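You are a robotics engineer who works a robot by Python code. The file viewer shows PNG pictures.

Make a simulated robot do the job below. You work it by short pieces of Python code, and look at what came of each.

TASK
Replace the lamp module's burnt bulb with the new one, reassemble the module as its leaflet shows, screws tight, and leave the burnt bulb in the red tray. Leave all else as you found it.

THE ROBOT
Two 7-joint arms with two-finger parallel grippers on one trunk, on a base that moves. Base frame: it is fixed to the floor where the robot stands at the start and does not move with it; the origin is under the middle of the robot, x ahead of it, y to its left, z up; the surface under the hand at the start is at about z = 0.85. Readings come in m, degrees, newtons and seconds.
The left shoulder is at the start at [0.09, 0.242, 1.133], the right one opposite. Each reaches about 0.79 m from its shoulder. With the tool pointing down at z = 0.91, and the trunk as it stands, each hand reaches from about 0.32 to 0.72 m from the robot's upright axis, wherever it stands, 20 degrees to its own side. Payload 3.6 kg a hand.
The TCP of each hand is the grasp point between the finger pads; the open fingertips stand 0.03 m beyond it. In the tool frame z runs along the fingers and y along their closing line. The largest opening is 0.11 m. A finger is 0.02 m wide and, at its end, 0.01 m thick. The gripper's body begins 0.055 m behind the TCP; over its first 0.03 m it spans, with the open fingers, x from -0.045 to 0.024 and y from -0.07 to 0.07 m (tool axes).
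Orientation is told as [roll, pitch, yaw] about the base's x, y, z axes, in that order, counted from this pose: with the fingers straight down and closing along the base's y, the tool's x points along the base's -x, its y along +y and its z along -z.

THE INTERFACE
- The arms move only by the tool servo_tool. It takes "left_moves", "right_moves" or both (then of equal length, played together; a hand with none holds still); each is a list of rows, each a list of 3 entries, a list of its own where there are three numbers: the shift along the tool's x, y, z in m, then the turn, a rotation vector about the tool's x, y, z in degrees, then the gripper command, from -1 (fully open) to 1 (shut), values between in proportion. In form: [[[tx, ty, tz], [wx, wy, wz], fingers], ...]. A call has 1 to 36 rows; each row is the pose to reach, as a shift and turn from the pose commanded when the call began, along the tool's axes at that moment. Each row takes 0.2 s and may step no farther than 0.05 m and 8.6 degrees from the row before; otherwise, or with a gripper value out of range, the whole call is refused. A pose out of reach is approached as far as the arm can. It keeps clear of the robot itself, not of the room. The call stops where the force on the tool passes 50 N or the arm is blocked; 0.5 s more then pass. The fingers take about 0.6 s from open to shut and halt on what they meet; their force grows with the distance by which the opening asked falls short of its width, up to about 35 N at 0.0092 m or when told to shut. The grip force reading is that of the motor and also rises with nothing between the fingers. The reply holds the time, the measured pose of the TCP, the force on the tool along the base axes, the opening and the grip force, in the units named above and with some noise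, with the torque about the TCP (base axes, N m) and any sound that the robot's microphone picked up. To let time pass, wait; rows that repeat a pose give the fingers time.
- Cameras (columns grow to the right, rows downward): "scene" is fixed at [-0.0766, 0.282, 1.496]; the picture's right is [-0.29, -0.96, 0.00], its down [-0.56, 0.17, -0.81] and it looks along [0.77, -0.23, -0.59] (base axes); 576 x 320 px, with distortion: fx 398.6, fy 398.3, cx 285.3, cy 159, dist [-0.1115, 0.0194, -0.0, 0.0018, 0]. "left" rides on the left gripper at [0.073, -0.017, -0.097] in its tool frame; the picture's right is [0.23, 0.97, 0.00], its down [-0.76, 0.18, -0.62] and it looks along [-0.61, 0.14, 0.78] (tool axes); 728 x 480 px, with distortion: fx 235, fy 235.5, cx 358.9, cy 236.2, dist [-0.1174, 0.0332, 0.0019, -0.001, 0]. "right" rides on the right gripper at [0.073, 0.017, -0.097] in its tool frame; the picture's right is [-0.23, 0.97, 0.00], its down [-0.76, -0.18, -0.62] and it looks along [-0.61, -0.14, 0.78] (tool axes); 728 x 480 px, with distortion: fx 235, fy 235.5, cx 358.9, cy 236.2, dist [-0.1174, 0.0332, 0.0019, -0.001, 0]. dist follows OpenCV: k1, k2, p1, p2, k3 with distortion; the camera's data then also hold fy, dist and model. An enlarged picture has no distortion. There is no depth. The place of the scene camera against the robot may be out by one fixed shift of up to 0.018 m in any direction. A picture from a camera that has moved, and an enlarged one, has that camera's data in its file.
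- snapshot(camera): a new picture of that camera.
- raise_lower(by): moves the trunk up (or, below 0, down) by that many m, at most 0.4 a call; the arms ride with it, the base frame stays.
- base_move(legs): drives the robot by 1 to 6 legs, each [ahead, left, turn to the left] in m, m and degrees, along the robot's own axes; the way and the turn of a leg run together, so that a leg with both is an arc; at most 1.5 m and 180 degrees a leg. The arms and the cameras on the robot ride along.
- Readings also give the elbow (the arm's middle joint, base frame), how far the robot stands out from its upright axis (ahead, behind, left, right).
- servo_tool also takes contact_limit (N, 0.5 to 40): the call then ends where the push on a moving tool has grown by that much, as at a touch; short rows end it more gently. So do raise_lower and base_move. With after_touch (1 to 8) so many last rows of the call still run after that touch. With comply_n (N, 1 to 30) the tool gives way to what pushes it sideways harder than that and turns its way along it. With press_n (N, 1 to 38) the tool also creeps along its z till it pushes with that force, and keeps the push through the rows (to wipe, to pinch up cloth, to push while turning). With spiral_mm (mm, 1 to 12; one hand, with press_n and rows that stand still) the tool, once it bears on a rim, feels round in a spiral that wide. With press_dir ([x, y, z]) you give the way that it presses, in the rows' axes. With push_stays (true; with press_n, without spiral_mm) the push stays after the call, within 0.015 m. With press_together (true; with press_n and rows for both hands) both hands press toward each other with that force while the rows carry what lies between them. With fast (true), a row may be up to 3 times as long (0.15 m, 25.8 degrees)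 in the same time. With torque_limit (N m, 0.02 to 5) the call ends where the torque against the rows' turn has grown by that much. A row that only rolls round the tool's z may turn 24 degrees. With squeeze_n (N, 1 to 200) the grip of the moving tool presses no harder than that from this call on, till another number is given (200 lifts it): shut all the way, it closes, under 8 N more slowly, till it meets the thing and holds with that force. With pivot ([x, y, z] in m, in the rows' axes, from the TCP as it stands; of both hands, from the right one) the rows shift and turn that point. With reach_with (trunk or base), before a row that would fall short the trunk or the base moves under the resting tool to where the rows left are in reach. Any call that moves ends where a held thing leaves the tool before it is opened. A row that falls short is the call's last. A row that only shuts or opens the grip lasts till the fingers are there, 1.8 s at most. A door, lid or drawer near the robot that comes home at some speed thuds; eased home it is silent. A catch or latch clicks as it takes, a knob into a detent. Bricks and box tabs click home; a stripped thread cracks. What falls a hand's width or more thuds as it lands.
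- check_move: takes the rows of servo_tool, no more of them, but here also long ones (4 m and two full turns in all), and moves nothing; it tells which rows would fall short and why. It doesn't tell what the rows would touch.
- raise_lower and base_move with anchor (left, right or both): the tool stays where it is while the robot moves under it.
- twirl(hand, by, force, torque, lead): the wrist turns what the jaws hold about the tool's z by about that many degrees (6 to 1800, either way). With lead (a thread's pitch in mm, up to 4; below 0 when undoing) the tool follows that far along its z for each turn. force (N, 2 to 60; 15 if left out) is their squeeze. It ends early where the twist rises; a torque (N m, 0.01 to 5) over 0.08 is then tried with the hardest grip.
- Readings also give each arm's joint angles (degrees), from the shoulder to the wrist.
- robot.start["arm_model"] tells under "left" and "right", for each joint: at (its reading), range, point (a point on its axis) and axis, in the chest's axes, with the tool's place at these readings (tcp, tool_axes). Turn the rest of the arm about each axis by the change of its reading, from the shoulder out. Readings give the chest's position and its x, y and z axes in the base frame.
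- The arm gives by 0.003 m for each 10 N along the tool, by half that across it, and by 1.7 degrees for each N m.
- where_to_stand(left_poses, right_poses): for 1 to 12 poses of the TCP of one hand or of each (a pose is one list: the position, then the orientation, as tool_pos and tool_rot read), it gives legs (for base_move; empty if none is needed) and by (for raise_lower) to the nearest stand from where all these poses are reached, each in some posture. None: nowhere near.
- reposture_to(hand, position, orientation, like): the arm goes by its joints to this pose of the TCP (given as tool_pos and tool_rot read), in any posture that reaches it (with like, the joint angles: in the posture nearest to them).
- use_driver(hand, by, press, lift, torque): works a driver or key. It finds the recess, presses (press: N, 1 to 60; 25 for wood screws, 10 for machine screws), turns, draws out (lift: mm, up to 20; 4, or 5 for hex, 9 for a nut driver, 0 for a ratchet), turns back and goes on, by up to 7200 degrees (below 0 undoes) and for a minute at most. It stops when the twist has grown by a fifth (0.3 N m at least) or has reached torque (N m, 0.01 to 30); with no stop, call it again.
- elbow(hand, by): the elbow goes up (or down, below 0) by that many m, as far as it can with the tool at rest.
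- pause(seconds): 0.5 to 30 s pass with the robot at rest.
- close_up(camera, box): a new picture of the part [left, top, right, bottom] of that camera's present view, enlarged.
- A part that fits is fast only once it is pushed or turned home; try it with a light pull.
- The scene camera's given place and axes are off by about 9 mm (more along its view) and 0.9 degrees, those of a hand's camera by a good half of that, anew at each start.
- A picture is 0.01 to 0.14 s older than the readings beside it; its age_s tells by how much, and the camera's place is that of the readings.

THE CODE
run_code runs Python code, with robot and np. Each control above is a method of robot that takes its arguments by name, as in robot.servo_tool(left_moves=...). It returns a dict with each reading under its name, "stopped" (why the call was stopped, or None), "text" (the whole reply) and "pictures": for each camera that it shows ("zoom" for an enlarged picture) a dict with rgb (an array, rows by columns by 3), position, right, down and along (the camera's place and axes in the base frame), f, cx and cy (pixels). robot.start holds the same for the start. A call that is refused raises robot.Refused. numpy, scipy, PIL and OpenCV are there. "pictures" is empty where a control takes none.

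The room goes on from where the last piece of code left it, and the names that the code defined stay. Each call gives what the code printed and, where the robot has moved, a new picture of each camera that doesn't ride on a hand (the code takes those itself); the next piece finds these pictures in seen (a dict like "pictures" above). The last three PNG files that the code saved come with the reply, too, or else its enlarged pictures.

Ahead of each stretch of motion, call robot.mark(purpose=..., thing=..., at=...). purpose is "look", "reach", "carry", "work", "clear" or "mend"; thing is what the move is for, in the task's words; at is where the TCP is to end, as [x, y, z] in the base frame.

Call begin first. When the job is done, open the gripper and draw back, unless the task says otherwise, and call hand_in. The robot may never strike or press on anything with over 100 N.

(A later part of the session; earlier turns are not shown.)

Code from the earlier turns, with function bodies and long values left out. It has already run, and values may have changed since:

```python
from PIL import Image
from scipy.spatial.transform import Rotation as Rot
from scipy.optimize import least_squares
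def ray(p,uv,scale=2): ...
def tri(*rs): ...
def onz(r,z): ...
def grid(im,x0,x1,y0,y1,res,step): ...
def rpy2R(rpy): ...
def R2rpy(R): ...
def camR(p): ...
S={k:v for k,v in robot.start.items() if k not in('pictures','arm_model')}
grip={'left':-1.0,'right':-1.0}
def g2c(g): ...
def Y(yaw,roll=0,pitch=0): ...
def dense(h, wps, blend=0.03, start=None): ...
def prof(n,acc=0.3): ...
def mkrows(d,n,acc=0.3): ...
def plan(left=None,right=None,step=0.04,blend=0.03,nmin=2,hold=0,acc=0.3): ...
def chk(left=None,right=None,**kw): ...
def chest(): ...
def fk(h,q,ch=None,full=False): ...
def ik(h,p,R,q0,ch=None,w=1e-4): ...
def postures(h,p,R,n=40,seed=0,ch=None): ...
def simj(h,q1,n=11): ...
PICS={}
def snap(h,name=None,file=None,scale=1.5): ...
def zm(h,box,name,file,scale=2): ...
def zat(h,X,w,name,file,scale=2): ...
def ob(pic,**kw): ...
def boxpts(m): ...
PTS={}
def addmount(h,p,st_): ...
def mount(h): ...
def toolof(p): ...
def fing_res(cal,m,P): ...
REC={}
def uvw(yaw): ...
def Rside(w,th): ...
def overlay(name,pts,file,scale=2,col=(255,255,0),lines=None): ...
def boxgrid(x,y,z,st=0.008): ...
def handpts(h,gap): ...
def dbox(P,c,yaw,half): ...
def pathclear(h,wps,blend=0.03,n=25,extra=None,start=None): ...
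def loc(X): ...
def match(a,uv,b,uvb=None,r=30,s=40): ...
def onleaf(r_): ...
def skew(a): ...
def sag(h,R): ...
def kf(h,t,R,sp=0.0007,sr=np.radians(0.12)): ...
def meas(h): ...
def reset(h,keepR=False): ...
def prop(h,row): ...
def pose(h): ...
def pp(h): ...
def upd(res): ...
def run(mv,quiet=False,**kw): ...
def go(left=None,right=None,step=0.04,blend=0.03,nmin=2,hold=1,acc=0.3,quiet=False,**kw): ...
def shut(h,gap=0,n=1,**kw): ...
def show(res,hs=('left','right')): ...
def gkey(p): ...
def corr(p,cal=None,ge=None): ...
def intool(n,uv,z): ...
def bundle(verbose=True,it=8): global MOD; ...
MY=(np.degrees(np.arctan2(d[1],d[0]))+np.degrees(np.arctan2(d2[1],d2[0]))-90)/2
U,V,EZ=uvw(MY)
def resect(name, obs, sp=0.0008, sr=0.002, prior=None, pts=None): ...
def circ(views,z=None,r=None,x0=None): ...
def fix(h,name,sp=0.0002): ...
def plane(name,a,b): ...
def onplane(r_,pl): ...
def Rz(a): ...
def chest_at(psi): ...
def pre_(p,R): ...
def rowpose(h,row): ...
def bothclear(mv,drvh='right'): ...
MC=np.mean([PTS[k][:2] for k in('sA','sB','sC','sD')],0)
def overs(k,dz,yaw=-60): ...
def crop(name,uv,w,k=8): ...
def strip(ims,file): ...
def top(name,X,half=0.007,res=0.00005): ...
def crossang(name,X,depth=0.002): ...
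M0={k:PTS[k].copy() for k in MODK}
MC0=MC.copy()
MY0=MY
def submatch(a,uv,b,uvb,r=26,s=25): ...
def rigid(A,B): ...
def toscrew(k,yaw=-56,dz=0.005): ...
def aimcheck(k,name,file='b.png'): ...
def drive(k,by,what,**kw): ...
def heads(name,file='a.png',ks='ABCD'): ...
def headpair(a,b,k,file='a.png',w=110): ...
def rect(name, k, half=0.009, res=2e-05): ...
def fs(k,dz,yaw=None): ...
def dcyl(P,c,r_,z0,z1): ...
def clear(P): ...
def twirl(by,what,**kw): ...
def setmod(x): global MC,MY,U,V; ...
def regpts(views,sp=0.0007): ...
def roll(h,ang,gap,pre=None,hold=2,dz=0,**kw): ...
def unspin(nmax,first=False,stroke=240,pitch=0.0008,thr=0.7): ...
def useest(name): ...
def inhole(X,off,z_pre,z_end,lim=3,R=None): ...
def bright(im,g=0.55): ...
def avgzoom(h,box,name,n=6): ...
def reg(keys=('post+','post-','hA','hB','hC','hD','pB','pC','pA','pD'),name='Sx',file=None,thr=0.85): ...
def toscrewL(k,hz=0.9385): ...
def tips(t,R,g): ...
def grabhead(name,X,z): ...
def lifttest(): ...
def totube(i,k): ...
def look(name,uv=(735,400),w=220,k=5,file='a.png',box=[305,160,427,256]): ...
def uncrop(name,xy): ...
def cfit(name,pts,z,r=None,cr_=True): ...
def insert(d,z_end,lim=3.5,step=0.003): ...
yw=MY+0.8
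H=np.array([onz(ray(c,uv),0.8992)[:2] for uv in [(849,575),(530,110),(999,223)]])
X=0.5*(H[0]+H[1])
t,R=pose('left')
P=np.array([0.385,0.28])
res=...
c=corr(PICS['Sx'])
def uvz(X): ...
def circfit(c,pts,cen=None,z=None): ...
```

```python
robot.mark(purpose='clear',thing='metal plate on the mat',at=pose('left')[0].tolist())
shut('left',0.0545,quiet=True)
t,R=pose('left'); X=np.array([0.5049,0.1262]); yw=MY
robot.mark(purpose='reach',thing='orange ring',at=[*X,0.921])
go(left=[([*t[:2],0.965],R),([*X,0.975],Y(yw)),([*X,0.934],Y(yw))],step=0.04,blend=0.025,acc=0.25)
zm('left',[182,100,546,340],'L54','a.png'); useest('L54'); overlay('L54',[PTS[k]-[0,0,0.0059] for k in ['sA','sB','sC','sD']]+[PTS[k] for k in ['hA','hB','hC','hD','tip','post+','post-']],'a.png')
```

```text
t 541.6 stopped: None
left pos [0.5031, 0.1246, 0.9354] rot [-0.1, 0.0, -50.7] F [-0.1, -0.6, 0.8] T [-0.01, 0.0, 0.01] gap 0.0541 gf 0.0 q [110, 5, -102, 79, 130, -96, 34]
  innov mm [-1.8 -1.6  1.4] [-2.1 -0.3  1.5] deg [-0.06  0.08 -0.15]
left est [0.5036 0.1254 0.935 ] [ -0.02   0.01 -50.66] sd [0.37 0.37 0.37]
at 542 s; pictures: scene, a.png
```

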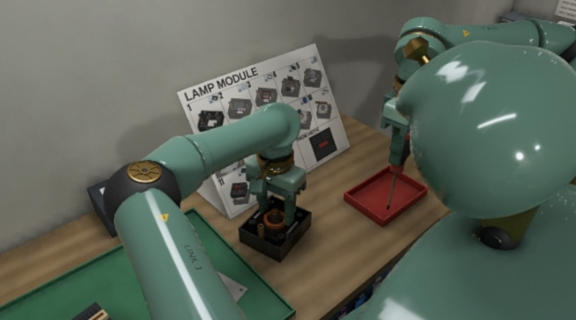

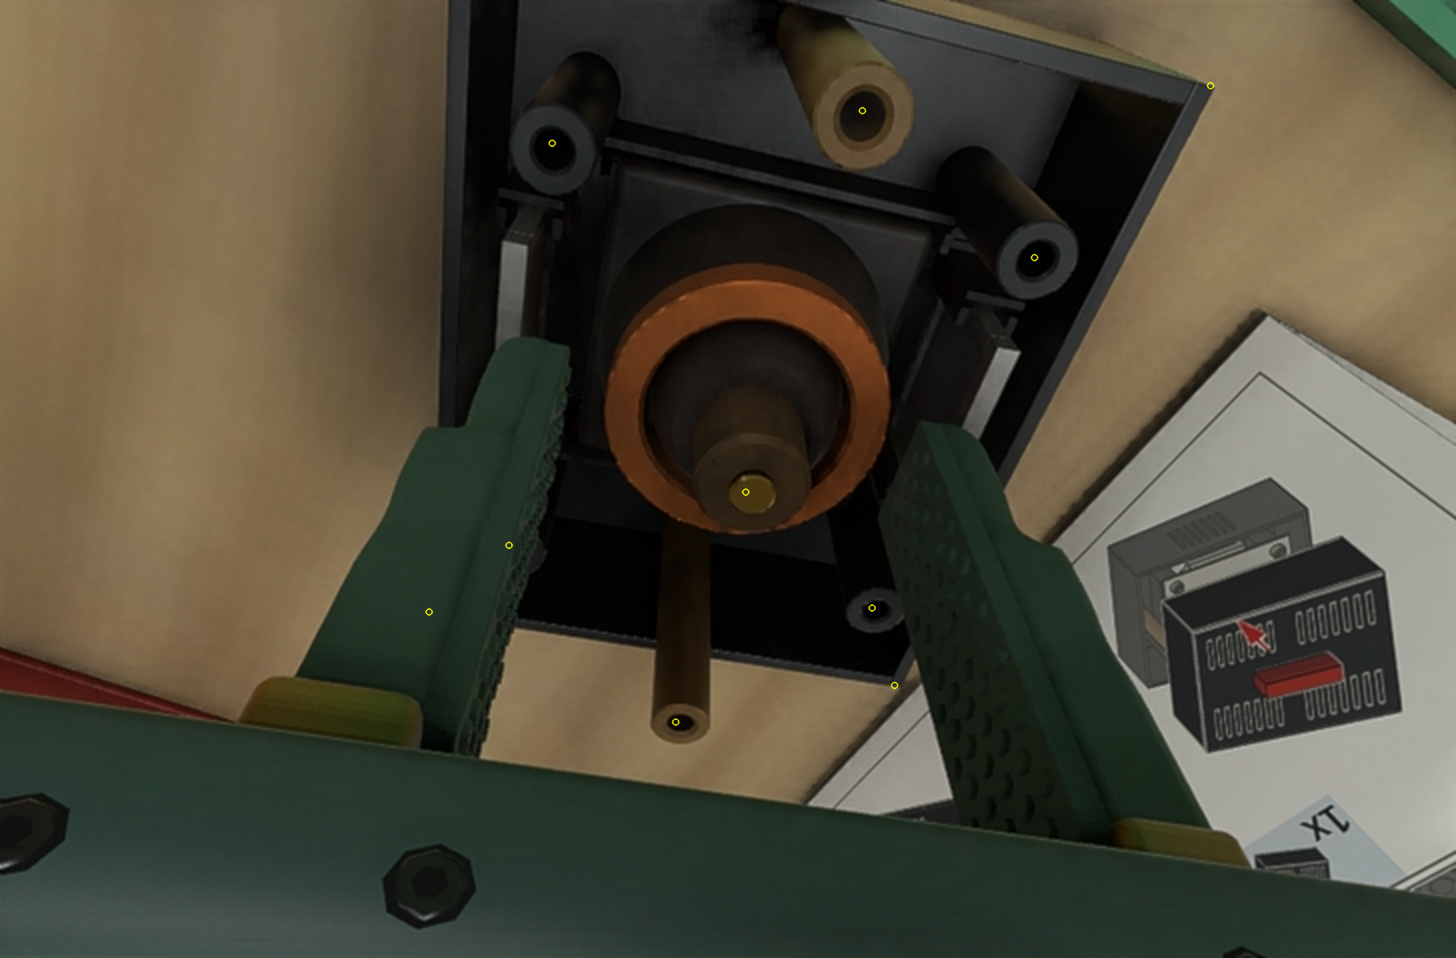

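```python
for k in 'ABCD': M0['o'+k]=np.r_[M0['s'+k][:2],0.8975]
setmod(np.r_[MC-MC0,np.radians(MY-MY0)])
regpts({'L54':{'oA':(874,609),'oC':(553,149),'oD':(1037,260),'hD':(1211,87),'hA':(895,686),'post+':(680,722),'post-':(863,115)},'Sopen':{'oA':(527,155),'oB':(819,285),'oC':(625,507),'oD':(323,359),'post+':(714,94),'post-':(418,405),'hB':(948,262),'hD':(184,430)}})
c=corr(PICS['L54'])
x=circfit(c,[(605,405),(630,335),(690,288),(750,278),(820,297),(875,350),(890,410),(860,485),(800,524),(690,524),(630,480)],z=0.897)
print(onz(ray(c,(752,494)),0.9192),MC,MY)
X=x[:2]
go(left=[([*X,0.9212],Y(MY),0.054)],step=0.006,hold=0,quiet=True,nmin=3,contact_limit=4)
print(S['stopped'])
res=shut('left',0.03,squeeze_n=12); pp('left')
zm('left',[182,100,546,340],'L55','a.png'); useest('L55'); bright(Image.open('a.png')).save('a.png')
```

```text
module shift [0.97 1.44] turn 6.58 max res 1.2
left est [0.5028 0.1254 0.935 ] [ -0.02  -0.   -50.66] sd [0.19 0.19 0.19]
c [0.5051 0.1264] r 24.18 z 0.897 res 0.49
[0.5051 0.1264 0.9192] [0.5047 0.1259] -50.30164748218625
None
t 543.8 stopped: None
left pos [0.5048, 0.1267, 0.9195] rot [0.0, 0.0, -50.4] F [-0.01, 0.06, 0.31] T [-0.06, -0.06, 0.05] gap 0.0472 gf 10.2 q [109, 4, -103, 78, 128, -95, 34]
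left est [0.5052 0.1264 0.9208] [  0.05  -0.07 -50.34] sd [0.2 0.2 0.2]
left est [0.5052 0.1264 0.9208] [  0.05  -0.07 -50.34] sd [0.2 0.2 0.2]
at 544 s; pictures: scene, a.png
```

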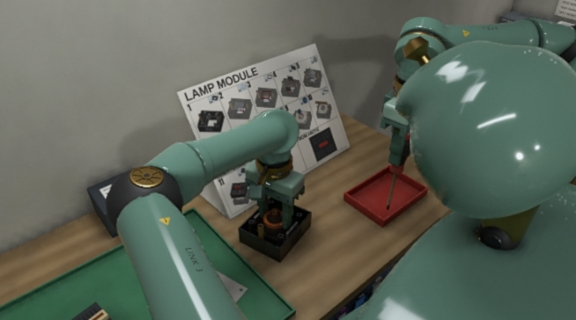

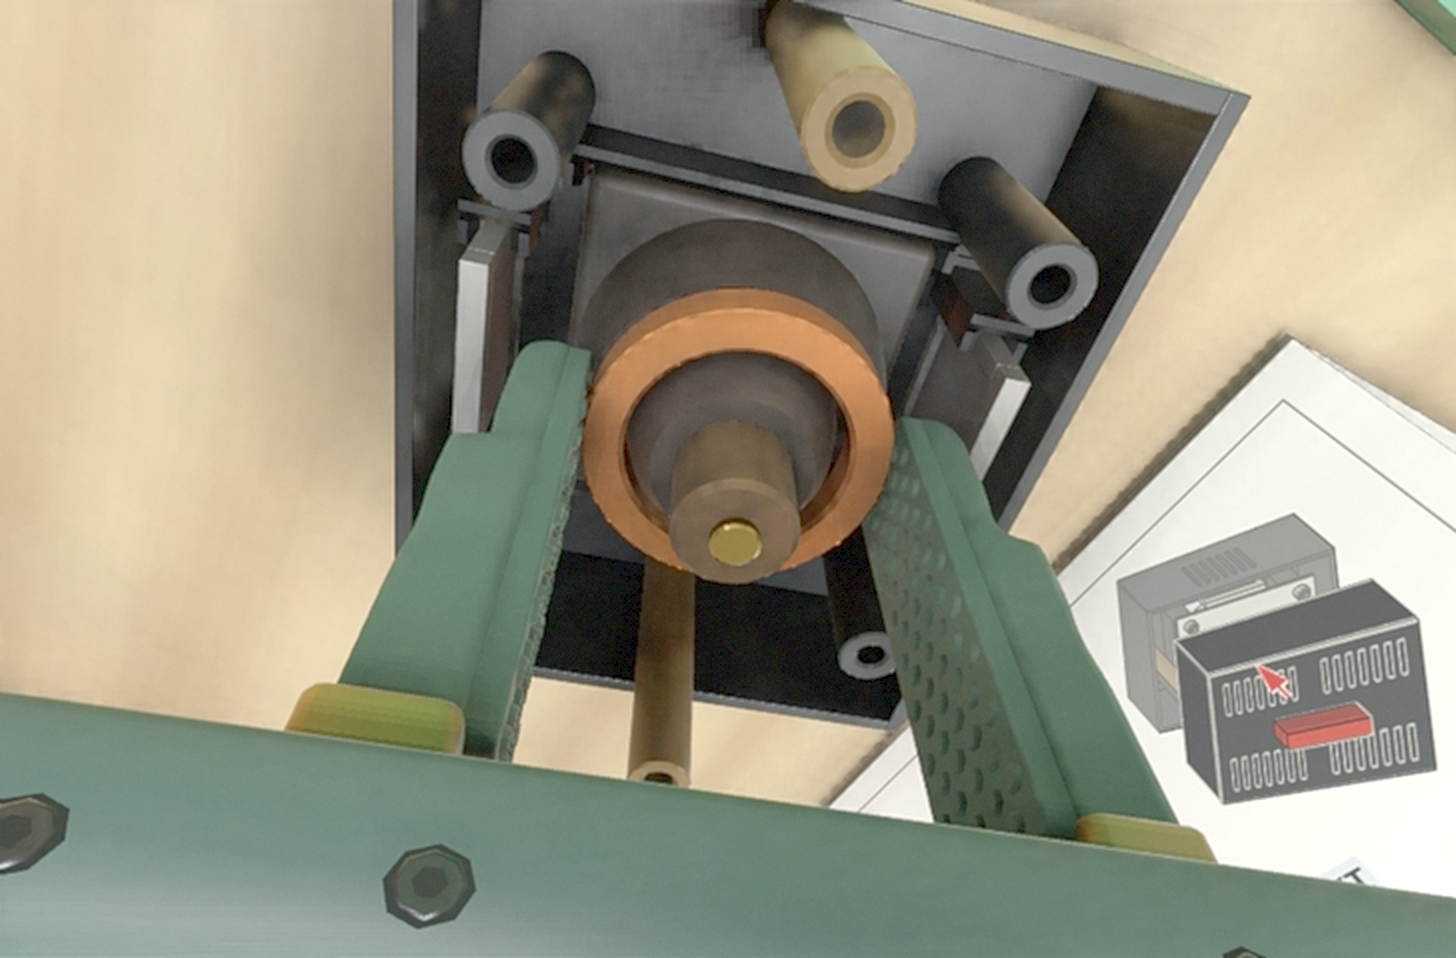

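```python
REC['ring_in']=pose('left'); REC['ring_mod']=(MC.copy(),MY)
t,R=pose('left'); P=np.array([0.39,0.385])
robot.mark(purpose='carry',thing='orange ring, to the mat',at=[*P,0.8845])
res=go(left=[(t+[0,0,0.015],R)],step=0.005,hold=0,contact_limit=4,acc=0.1)
if not res['stopped']:
    go(left=[(t+[0,0,0.062],R),([*P,0.975],R),([*P,0.894],R)],step=0.04,blend=0.022,acc=0.25,hold=0)
    res=go(left=[([*P,0.8835],R)],step=0.003,contact_limit=3,acc=0.1)
    zm('left',[182,100,546,340],'L56','a.png'); useest('L56')
    reg(keys=('post+','post-','hA','hB','hC','hD'),file='c.png'); bright(Image.open('c.png')).save('c.png')
```

```text
t 544.9 stopped: None
left pos [0.5059, 0.1268, 0.9352] rot [0.1, 0.0, -50.4] F [0.0, 0.0, -0.1] T [-0.02, 0.0, -0.01] gap 0.0472 gf 9.7 q [110, 4, -102, 78, 130, -96, 34]
  innov mm [ 0.7  0.4 -0.6] [ 0.6 -0.4 -1.4] deg [ 0.08  0.01 -0.06]
left est [0.5053 0.1264 0.9357] [  0.06  -0.08 -50.33] sd [0.2 0.2 0.2]
t 548.3 stopped: None
left pos [0.3915, 0.386, 0.8929] rot [0.0, -0.1, -50.4] F [-0.3, 0.1, 0.3] T [0.01, -0.03, -0.01] gap 0.0472 gf 10.1 q [106, 53, -104, 109, 118, -95, 17]
  innov mm [ 1.5  1.  -1.1] [-0.  -1.2  0.1] deg [-0.06  0.02 -0.06]
left est [0.3906 0.3851 0.8936] [  0.04  -0.1  -50.36] sd [0.36 0.35 0.37]
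t 549.5 stopped: None
left pos [0.391, 0.3839, 0.8851] rot [0.1, 0.0, -50.4] F [0.0, 0.6, 0.6] T [0.02, 0.03, -0.05] gap 0.0472 gf 9.9 q [105, 53, -104, 109, 116, -94, 17]
  innov mm [ 1.  -1.1  1.6] [-2.2  0.3  1.3] deg [ 0.08  0.01 -0.06]
left est [0.3898 0.3848 0.8841] [  0.05  -0.04 -50.35] sd [0.3  0.29 0.3 ]
module shift mm [1.36 1.62] turn 6.33 ['post+', 'hB', 'hD'] res 0.1
at 550 s; pictures: scene, a.png, c.png
```

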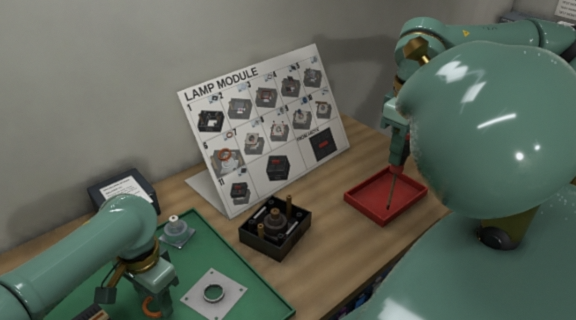

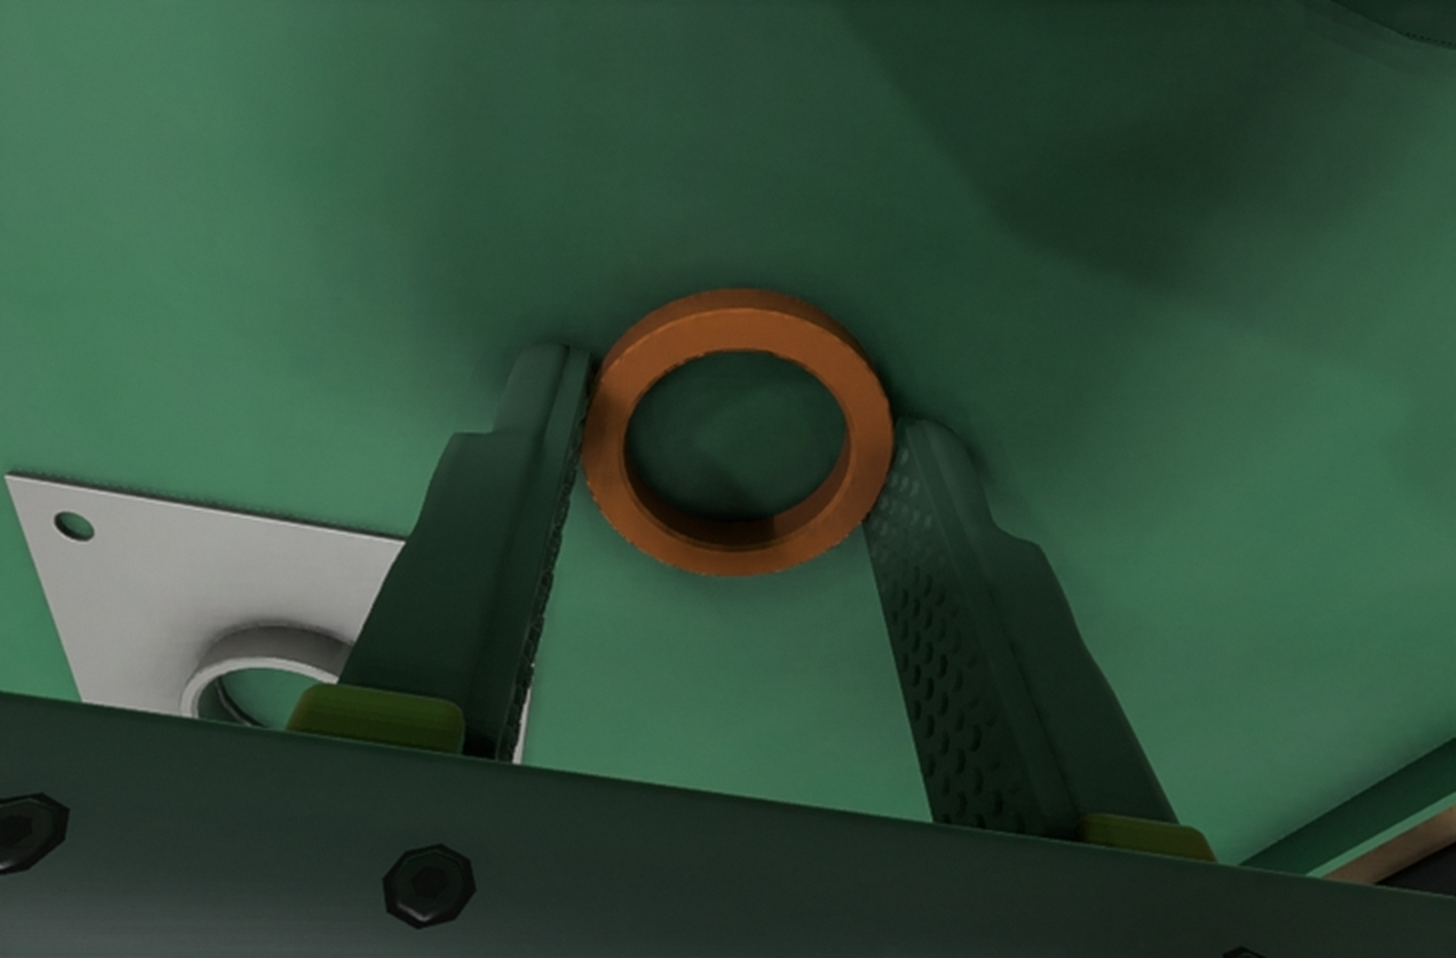

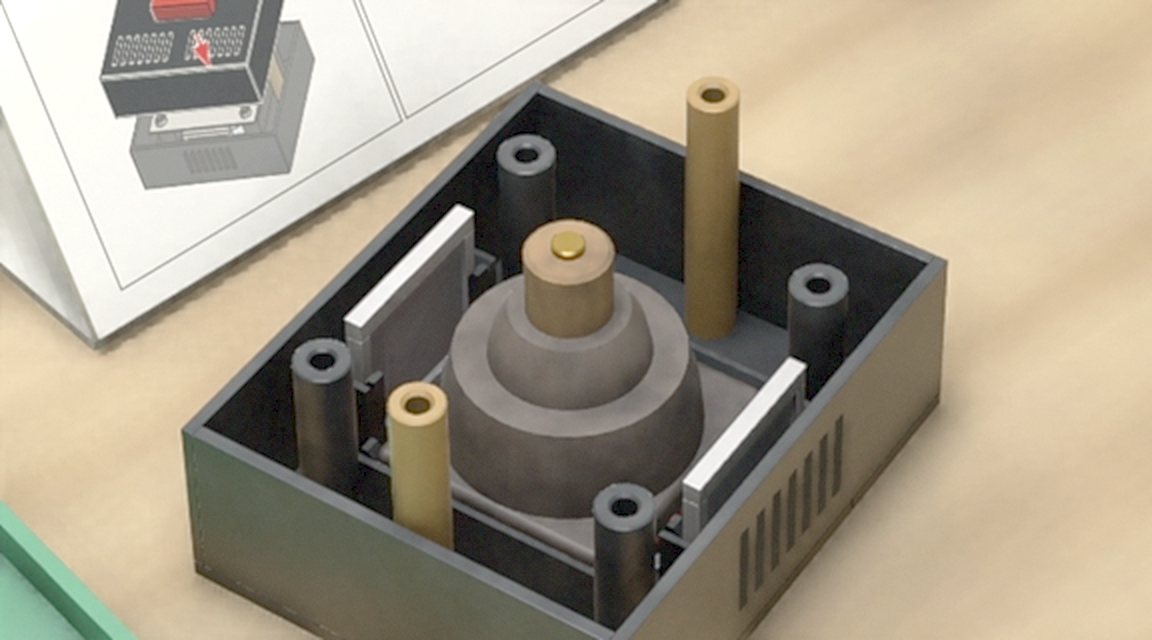

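```python
REC['ring_out']=pose('left')
```

```text
at 550 s; pictures: none, as the robot has not moved
```

```python
def longrows(h,wps):
    t,R=pose(h); rows=[]
    for p,R1 in wps: rows.append([(R.T@(np.array(p)-t)).tolist(),np.degrees(Rot.from_matrix(R.T@R1).as_rotvec()).tolist(),grip[h]])
    return rows
for pit in (-15,-22,-30):
    Rg=Y(MY,0,pit); Rt=Y(-60,0,pit)
    print(pit,Rg[:,2].round(2))
    wps=[([0.39,0.385,0.97],Y(MY)),([*MC,0.98],Rg),([*MC,0.932],Rg),([*MC,1.0],Rg),([0.52,-0.03,0.99],Rt),([0.519,-0.135,0.96],Rt),([0.519,-0.135,0.925],Rt)]
    print(robot.check_move(left_moves=longrows('left',wps))['text'])
```

```text
-15 [ 0.16 -0.2  -0.97]
left hand would fall short: row 6, 7 (row 6: the arm would meet the other arm; short by 0.072 m and 0.0 degrees; no clear posture reaches the last pose from here; it does with the base 0.0 m ahead and -0.1 to the left; it does with the tool turned by [-26.0, -15.0, 0.0] degrees about the base axes; with reach_with the robot looks for a place from which the rows are in reach)
-22 [ 0.24 -0.29 -0.93]
left hand would fall short: row 6, 7 (row 6: the arm would meet the other arm; short by 0.053 m and 0.0 degrees; no clear posture reaches the last pose from here; it does with the base 0.0 m ahead and -0.1 to the left; it does with the tool turned by [-13.0, -7.0, 0.0] degrees about the base axes; with reach_with the robot looks for a place from which the rows are in reach)
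-30 [ 0.32 -0.39 -0.87]
left hand would fall short: row 6, 7 (row 6: the arm would meet the other arm; short by 0.051 m and 0.0 degrees; no clear posture reaches the last pose from here; it does with the base -0.071 m ahead and -0.071 to the left; it does with the tool turned by [-13.0, -7.0, 0.0] degrees about the base axes; with reach_with the robot looks for a place from which the rows are in reach)
at 550 s; pictures: scene
```

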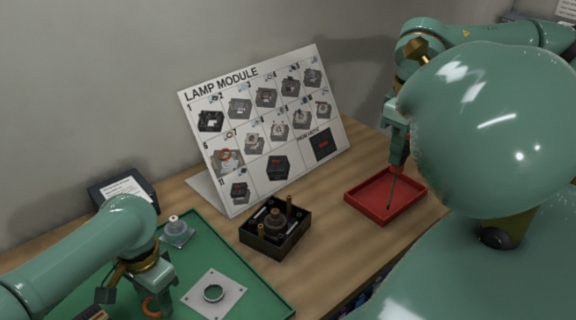

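```python
tR,RR=pose('right'); print(tR,R2rpy(RR))
for pit in (0,-15,-22,-30):
  for away in ([0.40,-0.30,1.078],):
    Rg=Y(MY,0,pit); Rt=Y(-60,0,pit)
    wps=[([0.39,0.385,0.97],Y(MY)),([*MC,0.98],Rg),([*MC,0.932],Rg),([*MC,1.0],Rg),([0.52,-0.03,0.99],Rt),([0.519,-0.135,0.96],Rt),([0.519,-0.135,0.925],Rt)]
    wr=[(tR,RR)]*3+[(away,Y(10))]*4
    print(pit,away,robot.check_move(left_moves=longrows('left',wps),right_moves=longrows('right',wr))['text'])
```

```text
[ 0.4402 -0.0996  1.077 ] [-0.0913 -0.2169 30.2108]
0 [0.4, -0.3, 1.078] left hand would fall short: row 5, 6, 7 (row 5: joint 2 at its end (1 is at the shoulder); short by 0.008 m and 1.0 degrees; no clear posture reaches the last pose from here; it does with the base 0.0 m ahead and -0.2 to the left; with reach_with the robot looks for a place from which the rows are in reach)
right hand would fall short: row 4, 5, 6, 7 (row 4: joint 1, 7 at its end (1 is at the shoulder); short by 0.078 m and 7.0 degrees; another posture of the arm reaches the last pose; with reach_with the robot looks for a place from which the rows are in reach)
-15 [0.4, -0.3, 1.078] left hand would fall short: row 6, 7 (row 6: joint 2 at its end (1 is at the shoulder); short by 0.052 m and 0.0 degrees; no clear posture reaches the last pose from here; it does with the base 0.0 m ahead and -0.1 to the left; it does with the tool turned by [-26.0, -15.0, 0.0] degrees about the base axes; with reach_with the robot looks for a place from which the rows are in reach)
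right hand would fall short: row 4, 5, 6, 7 (row 4: joint 1, 7 at its end (1 is at the shoulder); short by 0.078 m and 7.0 degrees; another posture of the arm reaches the last pose; with reach_with the robot looks for a place from which the rows are in reach)
-22 [0.4, -0.3, 1.078] left hand would fall short: row 6, 7 (row 6: joint 2 at its end (1 is at the shoulder); short by 0.024 m and 0.0 degrees; no clear posture reaches the last pose from here; it does with the base 0.0 m ahead and -0.1 to the left; it does with the tool turned by [-13.0, -7.0, 0.0] degrees about the base axes; with reach_with the robot looks for a place from which the rows are in reach)
right hand would fall short: row 4, 5, 6, 7 (row 4: joint 1, 7 at its end (1 is at the shoulder); short by 0.078 m and 7.0 degrees; another posture of the arm reaches the last pose; with reach_with the robot looks for a place from which the rows are in reach)
-30 [0.4, -0.3, 1.078] right hand would fall short: row 4, 5, 6, 7 (row 4: joint 1, 7 at its end (1 is at the shoulder); short by 0.078 m and 7.0 degrees; another posture of the arm reaches the last pose; with reach_with the robot looks for a place from which the rows are in reach)
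at 550 s; pictures: scene
```

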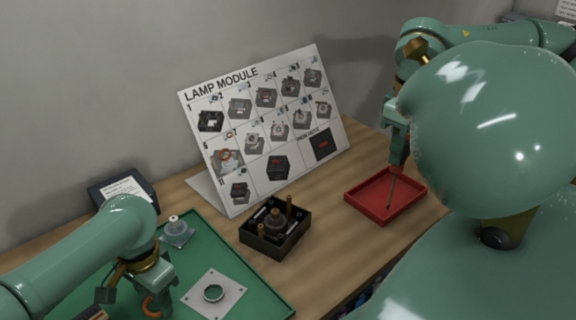

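```python
Pt=np.array([0.522,-0.128,0]); Pe=Rz(17)@Pt; print(Pe)
wps=[([0.39,0.385,0.97],Y(MY)),([*MC,0.98],Y(MY)),([*MC,0.933],Y(MY)),([*MC,1.0],Y(MY)),([*Pe[:2],1.0],Y(MY)),([*Pe[:2],0.92],Y(MY))]
print(robot.check_move(left_moves=longrows('left',wps))['text'])
zat('scene',[0.536,-0.158,0.86],120,'Stray',None)
T_=uvw(-67.6)
overlay('Stray',[np.r_[Pt[:2],0.854]+a*0.031*T_[0]+b*0.031*T_[1] for a in(-1,1) for b in(-1,1)],'b.png')
zat('scene',[0.553,0.331,0.88],96,'Sb','a.png')
```

```text
[0.5366 0.0302 0.    ]
every row is in reach
at 550 s; pictures: scene, b.png, a.png
```

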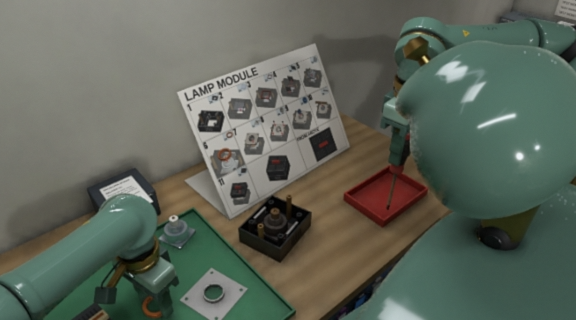

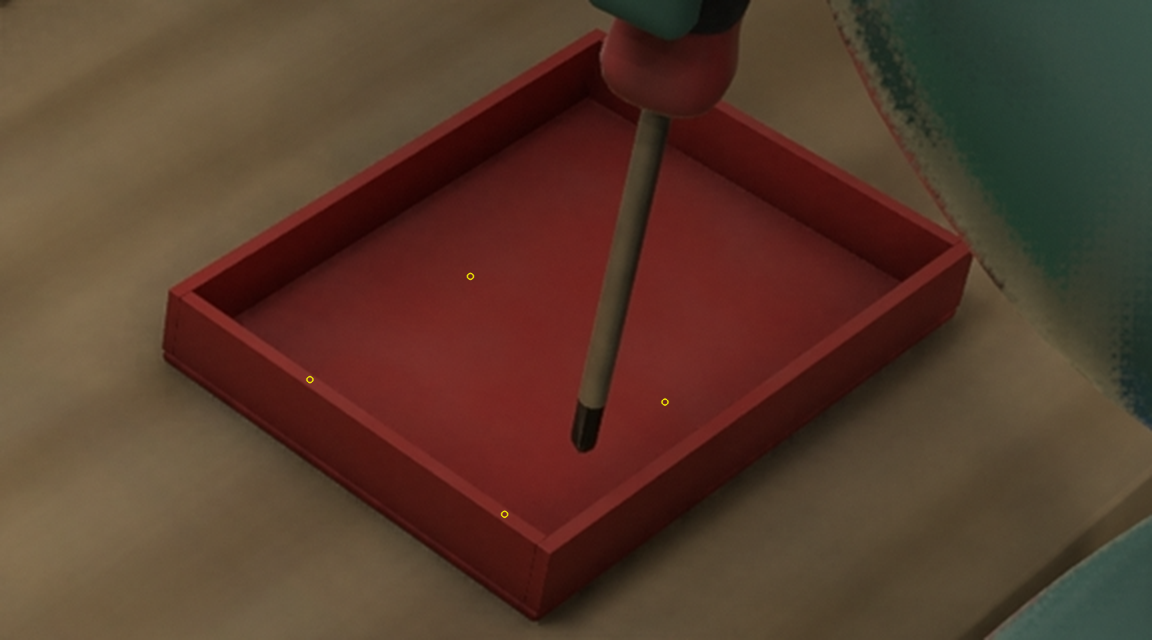

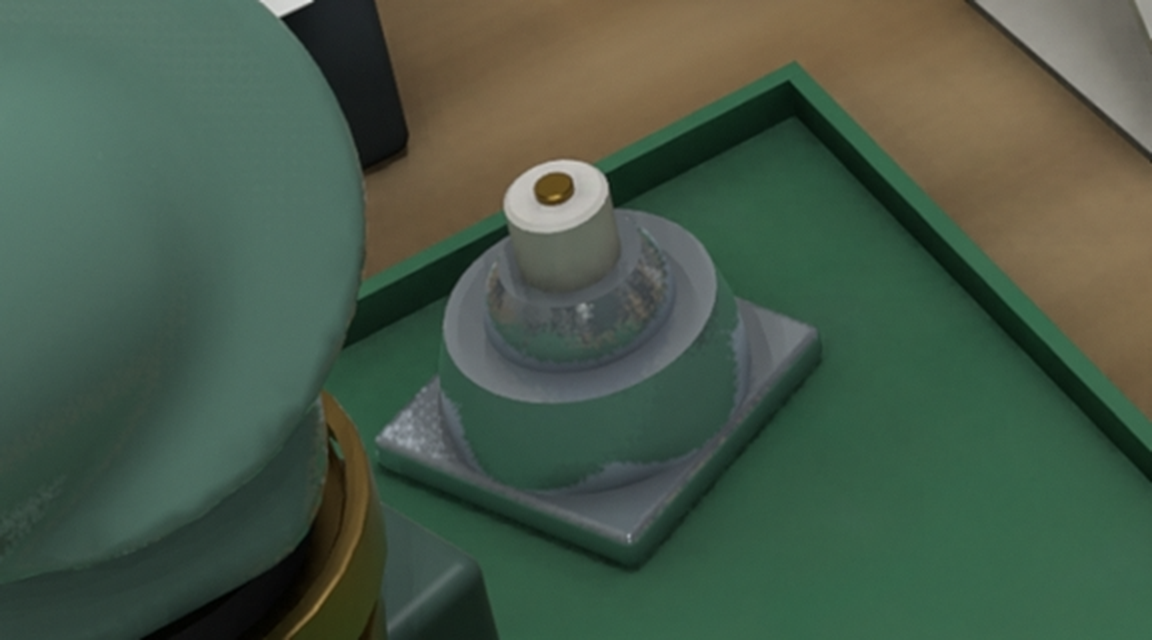

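```python
robot.mark(purpose='clear',thing='orange ring on the mat',at=pose('left')[0].tolist())
shut('left',0.057,quiet=True)
t,R=pose('left'); X=np.array([0.5052,0.1265]); yw=MY
robot.mark(purpose='reach',thing='burnt bulb, by its neck',at=[*X,0.933])
go(left=[([*t[:2],0.975],R),([*X,0.982],Y(yw),0.034),([*X,0.945],Y(yw),0.034)],step=0.04,blend=0.025,acc=0.25)
zm('left',[182,100,546,340],'L57','a.png'); useest('L57'); overlay('L57',[PTS[k] for k in ['oA','oB','oC','oD','hA','hB','hC','hD','tip','post+','post-']],'a.png'); bright(Image.open('a.png')).save('a.png')
```

```text
t 553.5 stopped: None
left pos [0.5056, 0.1281, 0.9428] rot [-0.1, 0.2, -50.9] F [1.2, -0.4, 0.4] T [-0.02, -0.03, 0.01] gap 0.0353 gf 0.2 q [112, 5, -102, 78, 132, -97, 34]
  innov mm [ 0.4  1.6 -2.2] [-1.4  1.7  1.1] deg [ 0.09  0.2  -0.35]
left est [0.5049 0.1275 0.9444] [ -0.04   0.12 -50.72] sd [0.38 0.37 0.38]
at 554 s; pictures: scene, a.png
```

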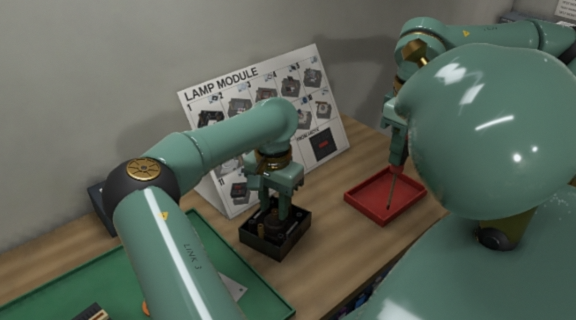

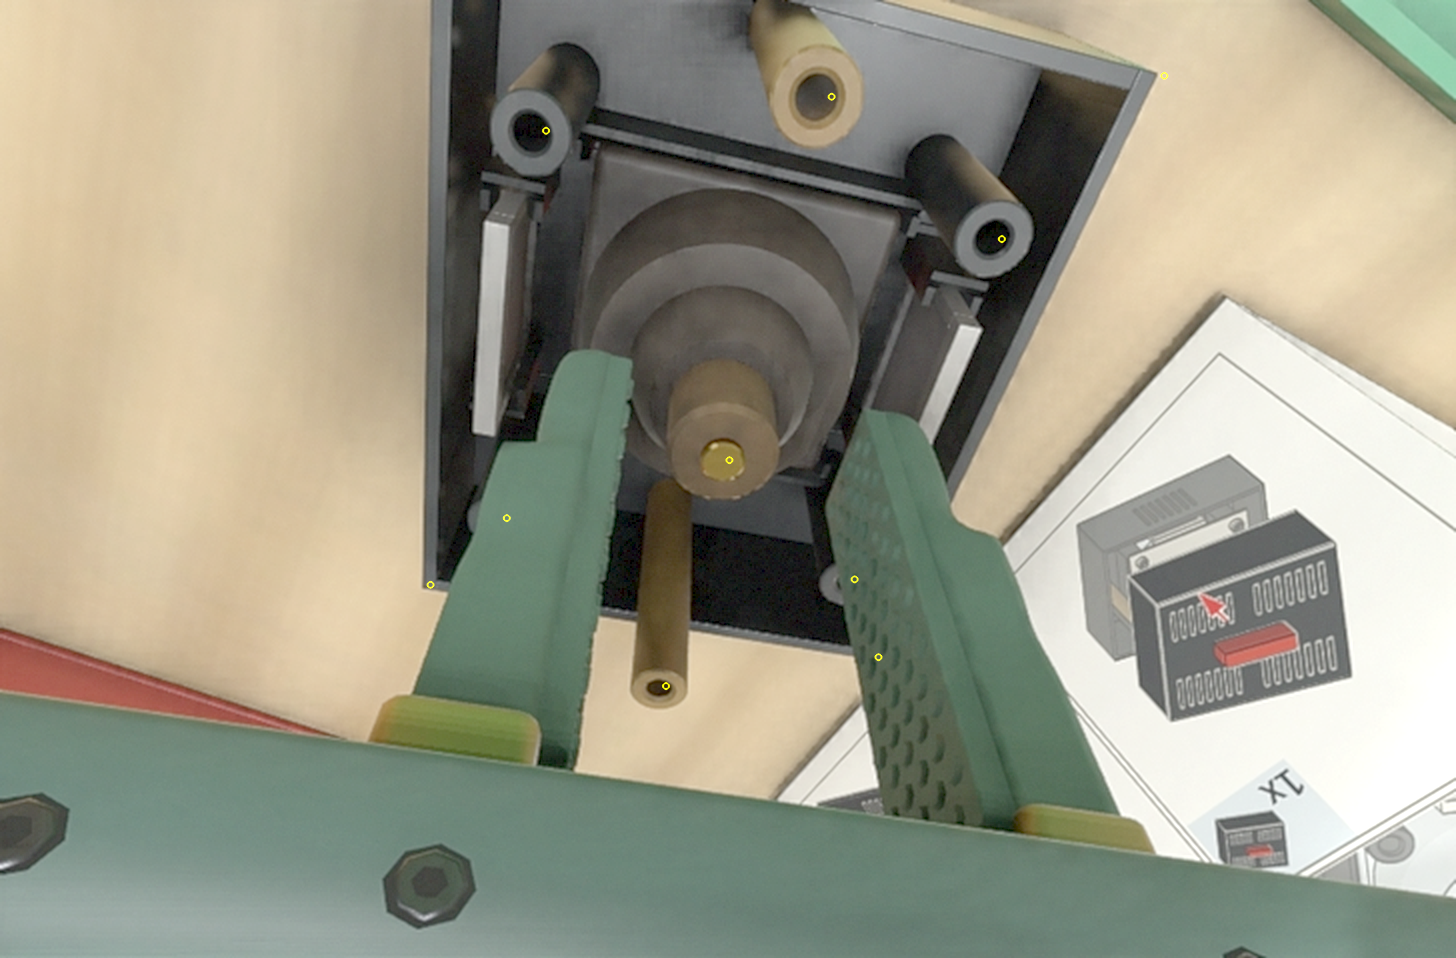

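```python
resect('L57',{'oC':(532,131),'oD':(993,238),'hD':(1158,73),'hB':(423,587),'post+':(658,687),'post-':(820,97)},prior=pose('left'),sp=0.0012); fix('left','L57')
c=corr(PICS['L57']); X=onz(ray(c,(723,461)),0.9192)[:2]; print(X,MC)
go(left=[([*X,0.933],Y(MY),0.028)],step=0.006,hold=0,quiet=True,nmin=3)
res=shut('left',0.0,squeeze_n=18); pp('left')
zm('left',[182,100,546,340],'L58','a.png'); useest('L58'); bright(Image.open('a.png')).save('a.png')
```

```text
L57 err mm [ 2.1 -0.2 -1.6] deg [-0.03 -0.03 -0.1 ] res 1.1 tcp [0.506  0.1285 0.9435] [ -0.02   0.08 -50.8 ]
left est [0.5059 0.1284 0.9436] [ -0.04   0.11 -50.74] sd [0.19 0.19 0.19]
[0.5054 0.1265] [0.505  0.1261]
t 556.1 stopped: None
left pos [0.5042, 0.1246, 0.9334] rot [0.0, -0.2, -50.2] F [0.2, 0.03, 0.69] T [0.01, 0.12, 0.02] gap 0.017 gf 16.9 q [111, 4, -103, 78, 130, -96, 34]
left est [0.5052 0.1262 0.9329] [  0.04  -0.01 -50.44] sd [0.2 0.2 0.2]
left est [0.5052 0.1262 0.9329] [  0.04  -0.01 -50.44] sd [0.2 0.2 0.2]
at 556 s; pictures: scene, a.png
```

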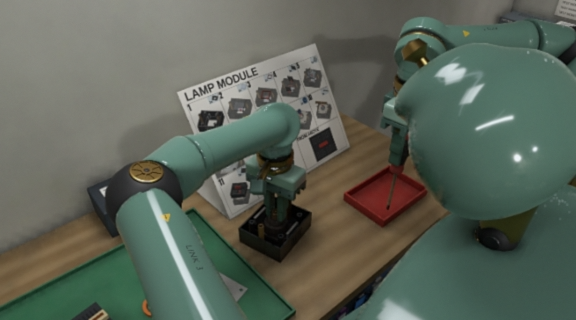

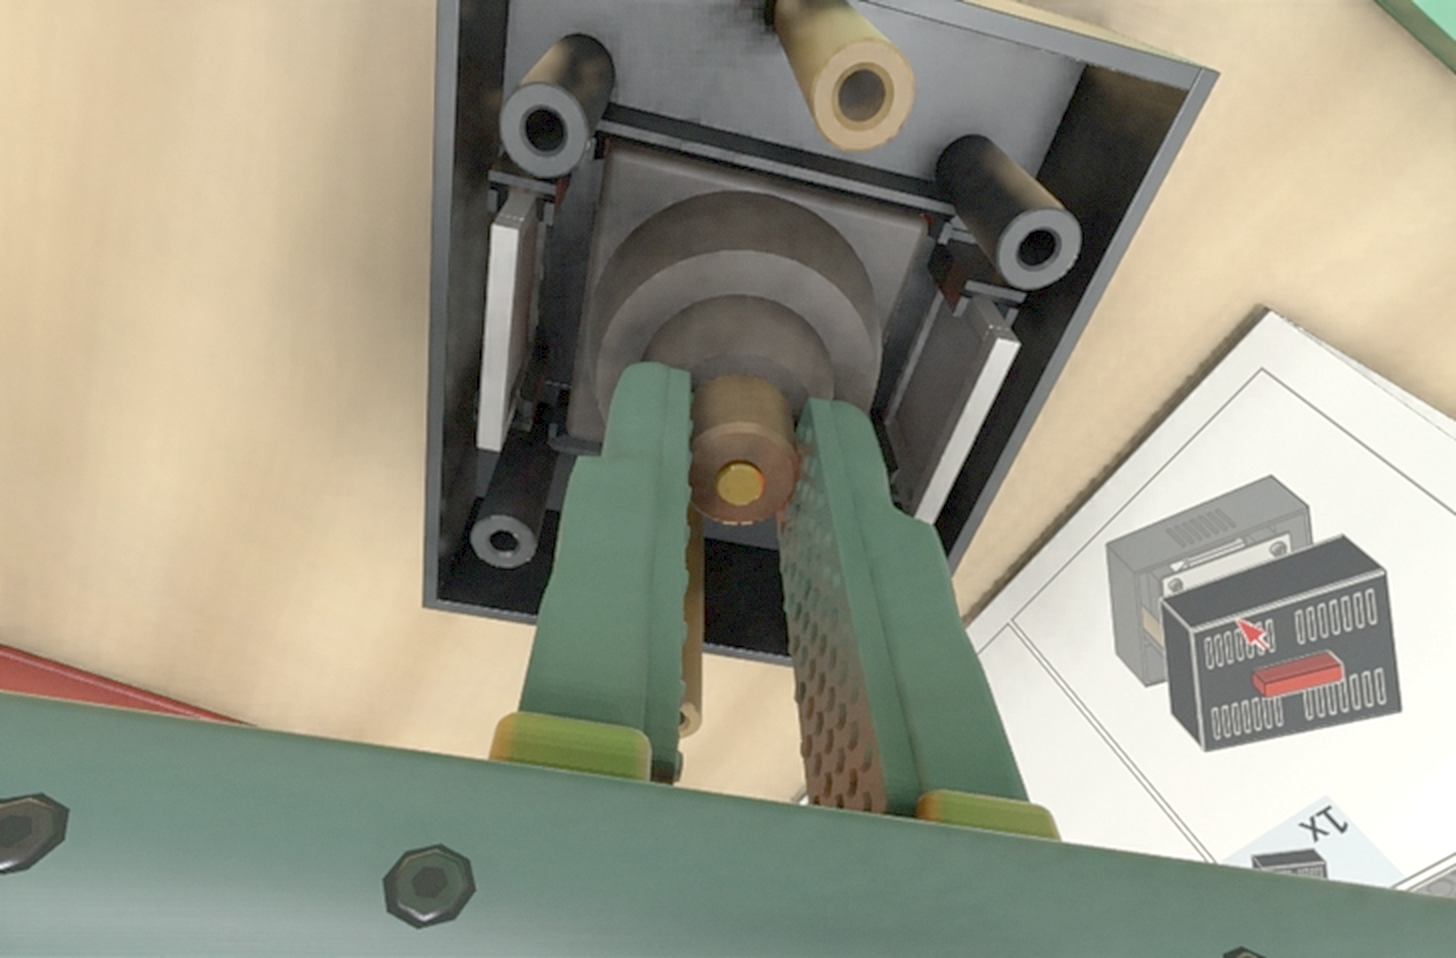

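```python
REC['bulb_in']=pose('left'); REC['bulb_mod']=(MC.copy(),MY)
t,R=pose('left')
robot.mark(purpose='carry',thing='burnt bulb, to the red tray',at=[0.522,-0.128,0.927])
res=go(left=[(t+[0,0,0.042],R)],step=0.005,hold=0,contact_limit=4,acc=0.1)
zm('left',[182,100,546,340],'L59','a.png'); useest('L59'); bright(Image.open('a.png')).save('a.png')
if not res['stopped']:
    go(left=[(t+[0,0,0.085],R),([*Pe[:2],1.01],R)],step=0.03,blend=0.015,acc=0.25,hold=0)
    reg(keys=('post+','post-','hA','hB','hC','hD'),file='c.png',name='Sempty'); bright(Image.open('c.png')).save('c.png')
    zm('left',[182,0,546,240],'L60','b.png'); useest('L60'); bright(Image.open('b.png')).save('b.png')
```

```text
t 558.4 stopped: None
left pos [0.5042, 0.1254, 0.9764] rot [0.2, -0.3, -50.2] F [-0.3, 0.4, -1.4] T [0.02, -0.01, -0.02] gap 0.017 gf 17.2 q [115, 4, -101, 78, 136, -100, 35]
  innov mm [-1.  -0.8  1.5] [ 1.1 -2.   1.1] deg [-0.12 -0.31  0.24]
left est [0.5052 0.1259 0.9752] [  0.09  -0.15 -50.34] sd [0.23 0.23 0.23]
t 560.4 stopped: None
left pos [0.5351, 0.0289, 1.011] rot [-0.1, 0.1, -50.2] F [0.2, 0.4, -0.7] T [-0.02, 0.02, 0.0] gap 0.017 gf 17.2 q [116, -17, -98, 49, 144, -109, 33]
  innov mm [-1.5 -1.3  1. ] [-0.6 -0.8  2.2] deg [-0.    0.18  0.24]
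left est [0.5361 0.0297 1.0107] [ -0.07   0.03 -50.31] sd [0.32 0.32 0.32]
reg failed ['post+', 'hB']
at 560 s; pictures: scene, a.png, c.png, b.png
```

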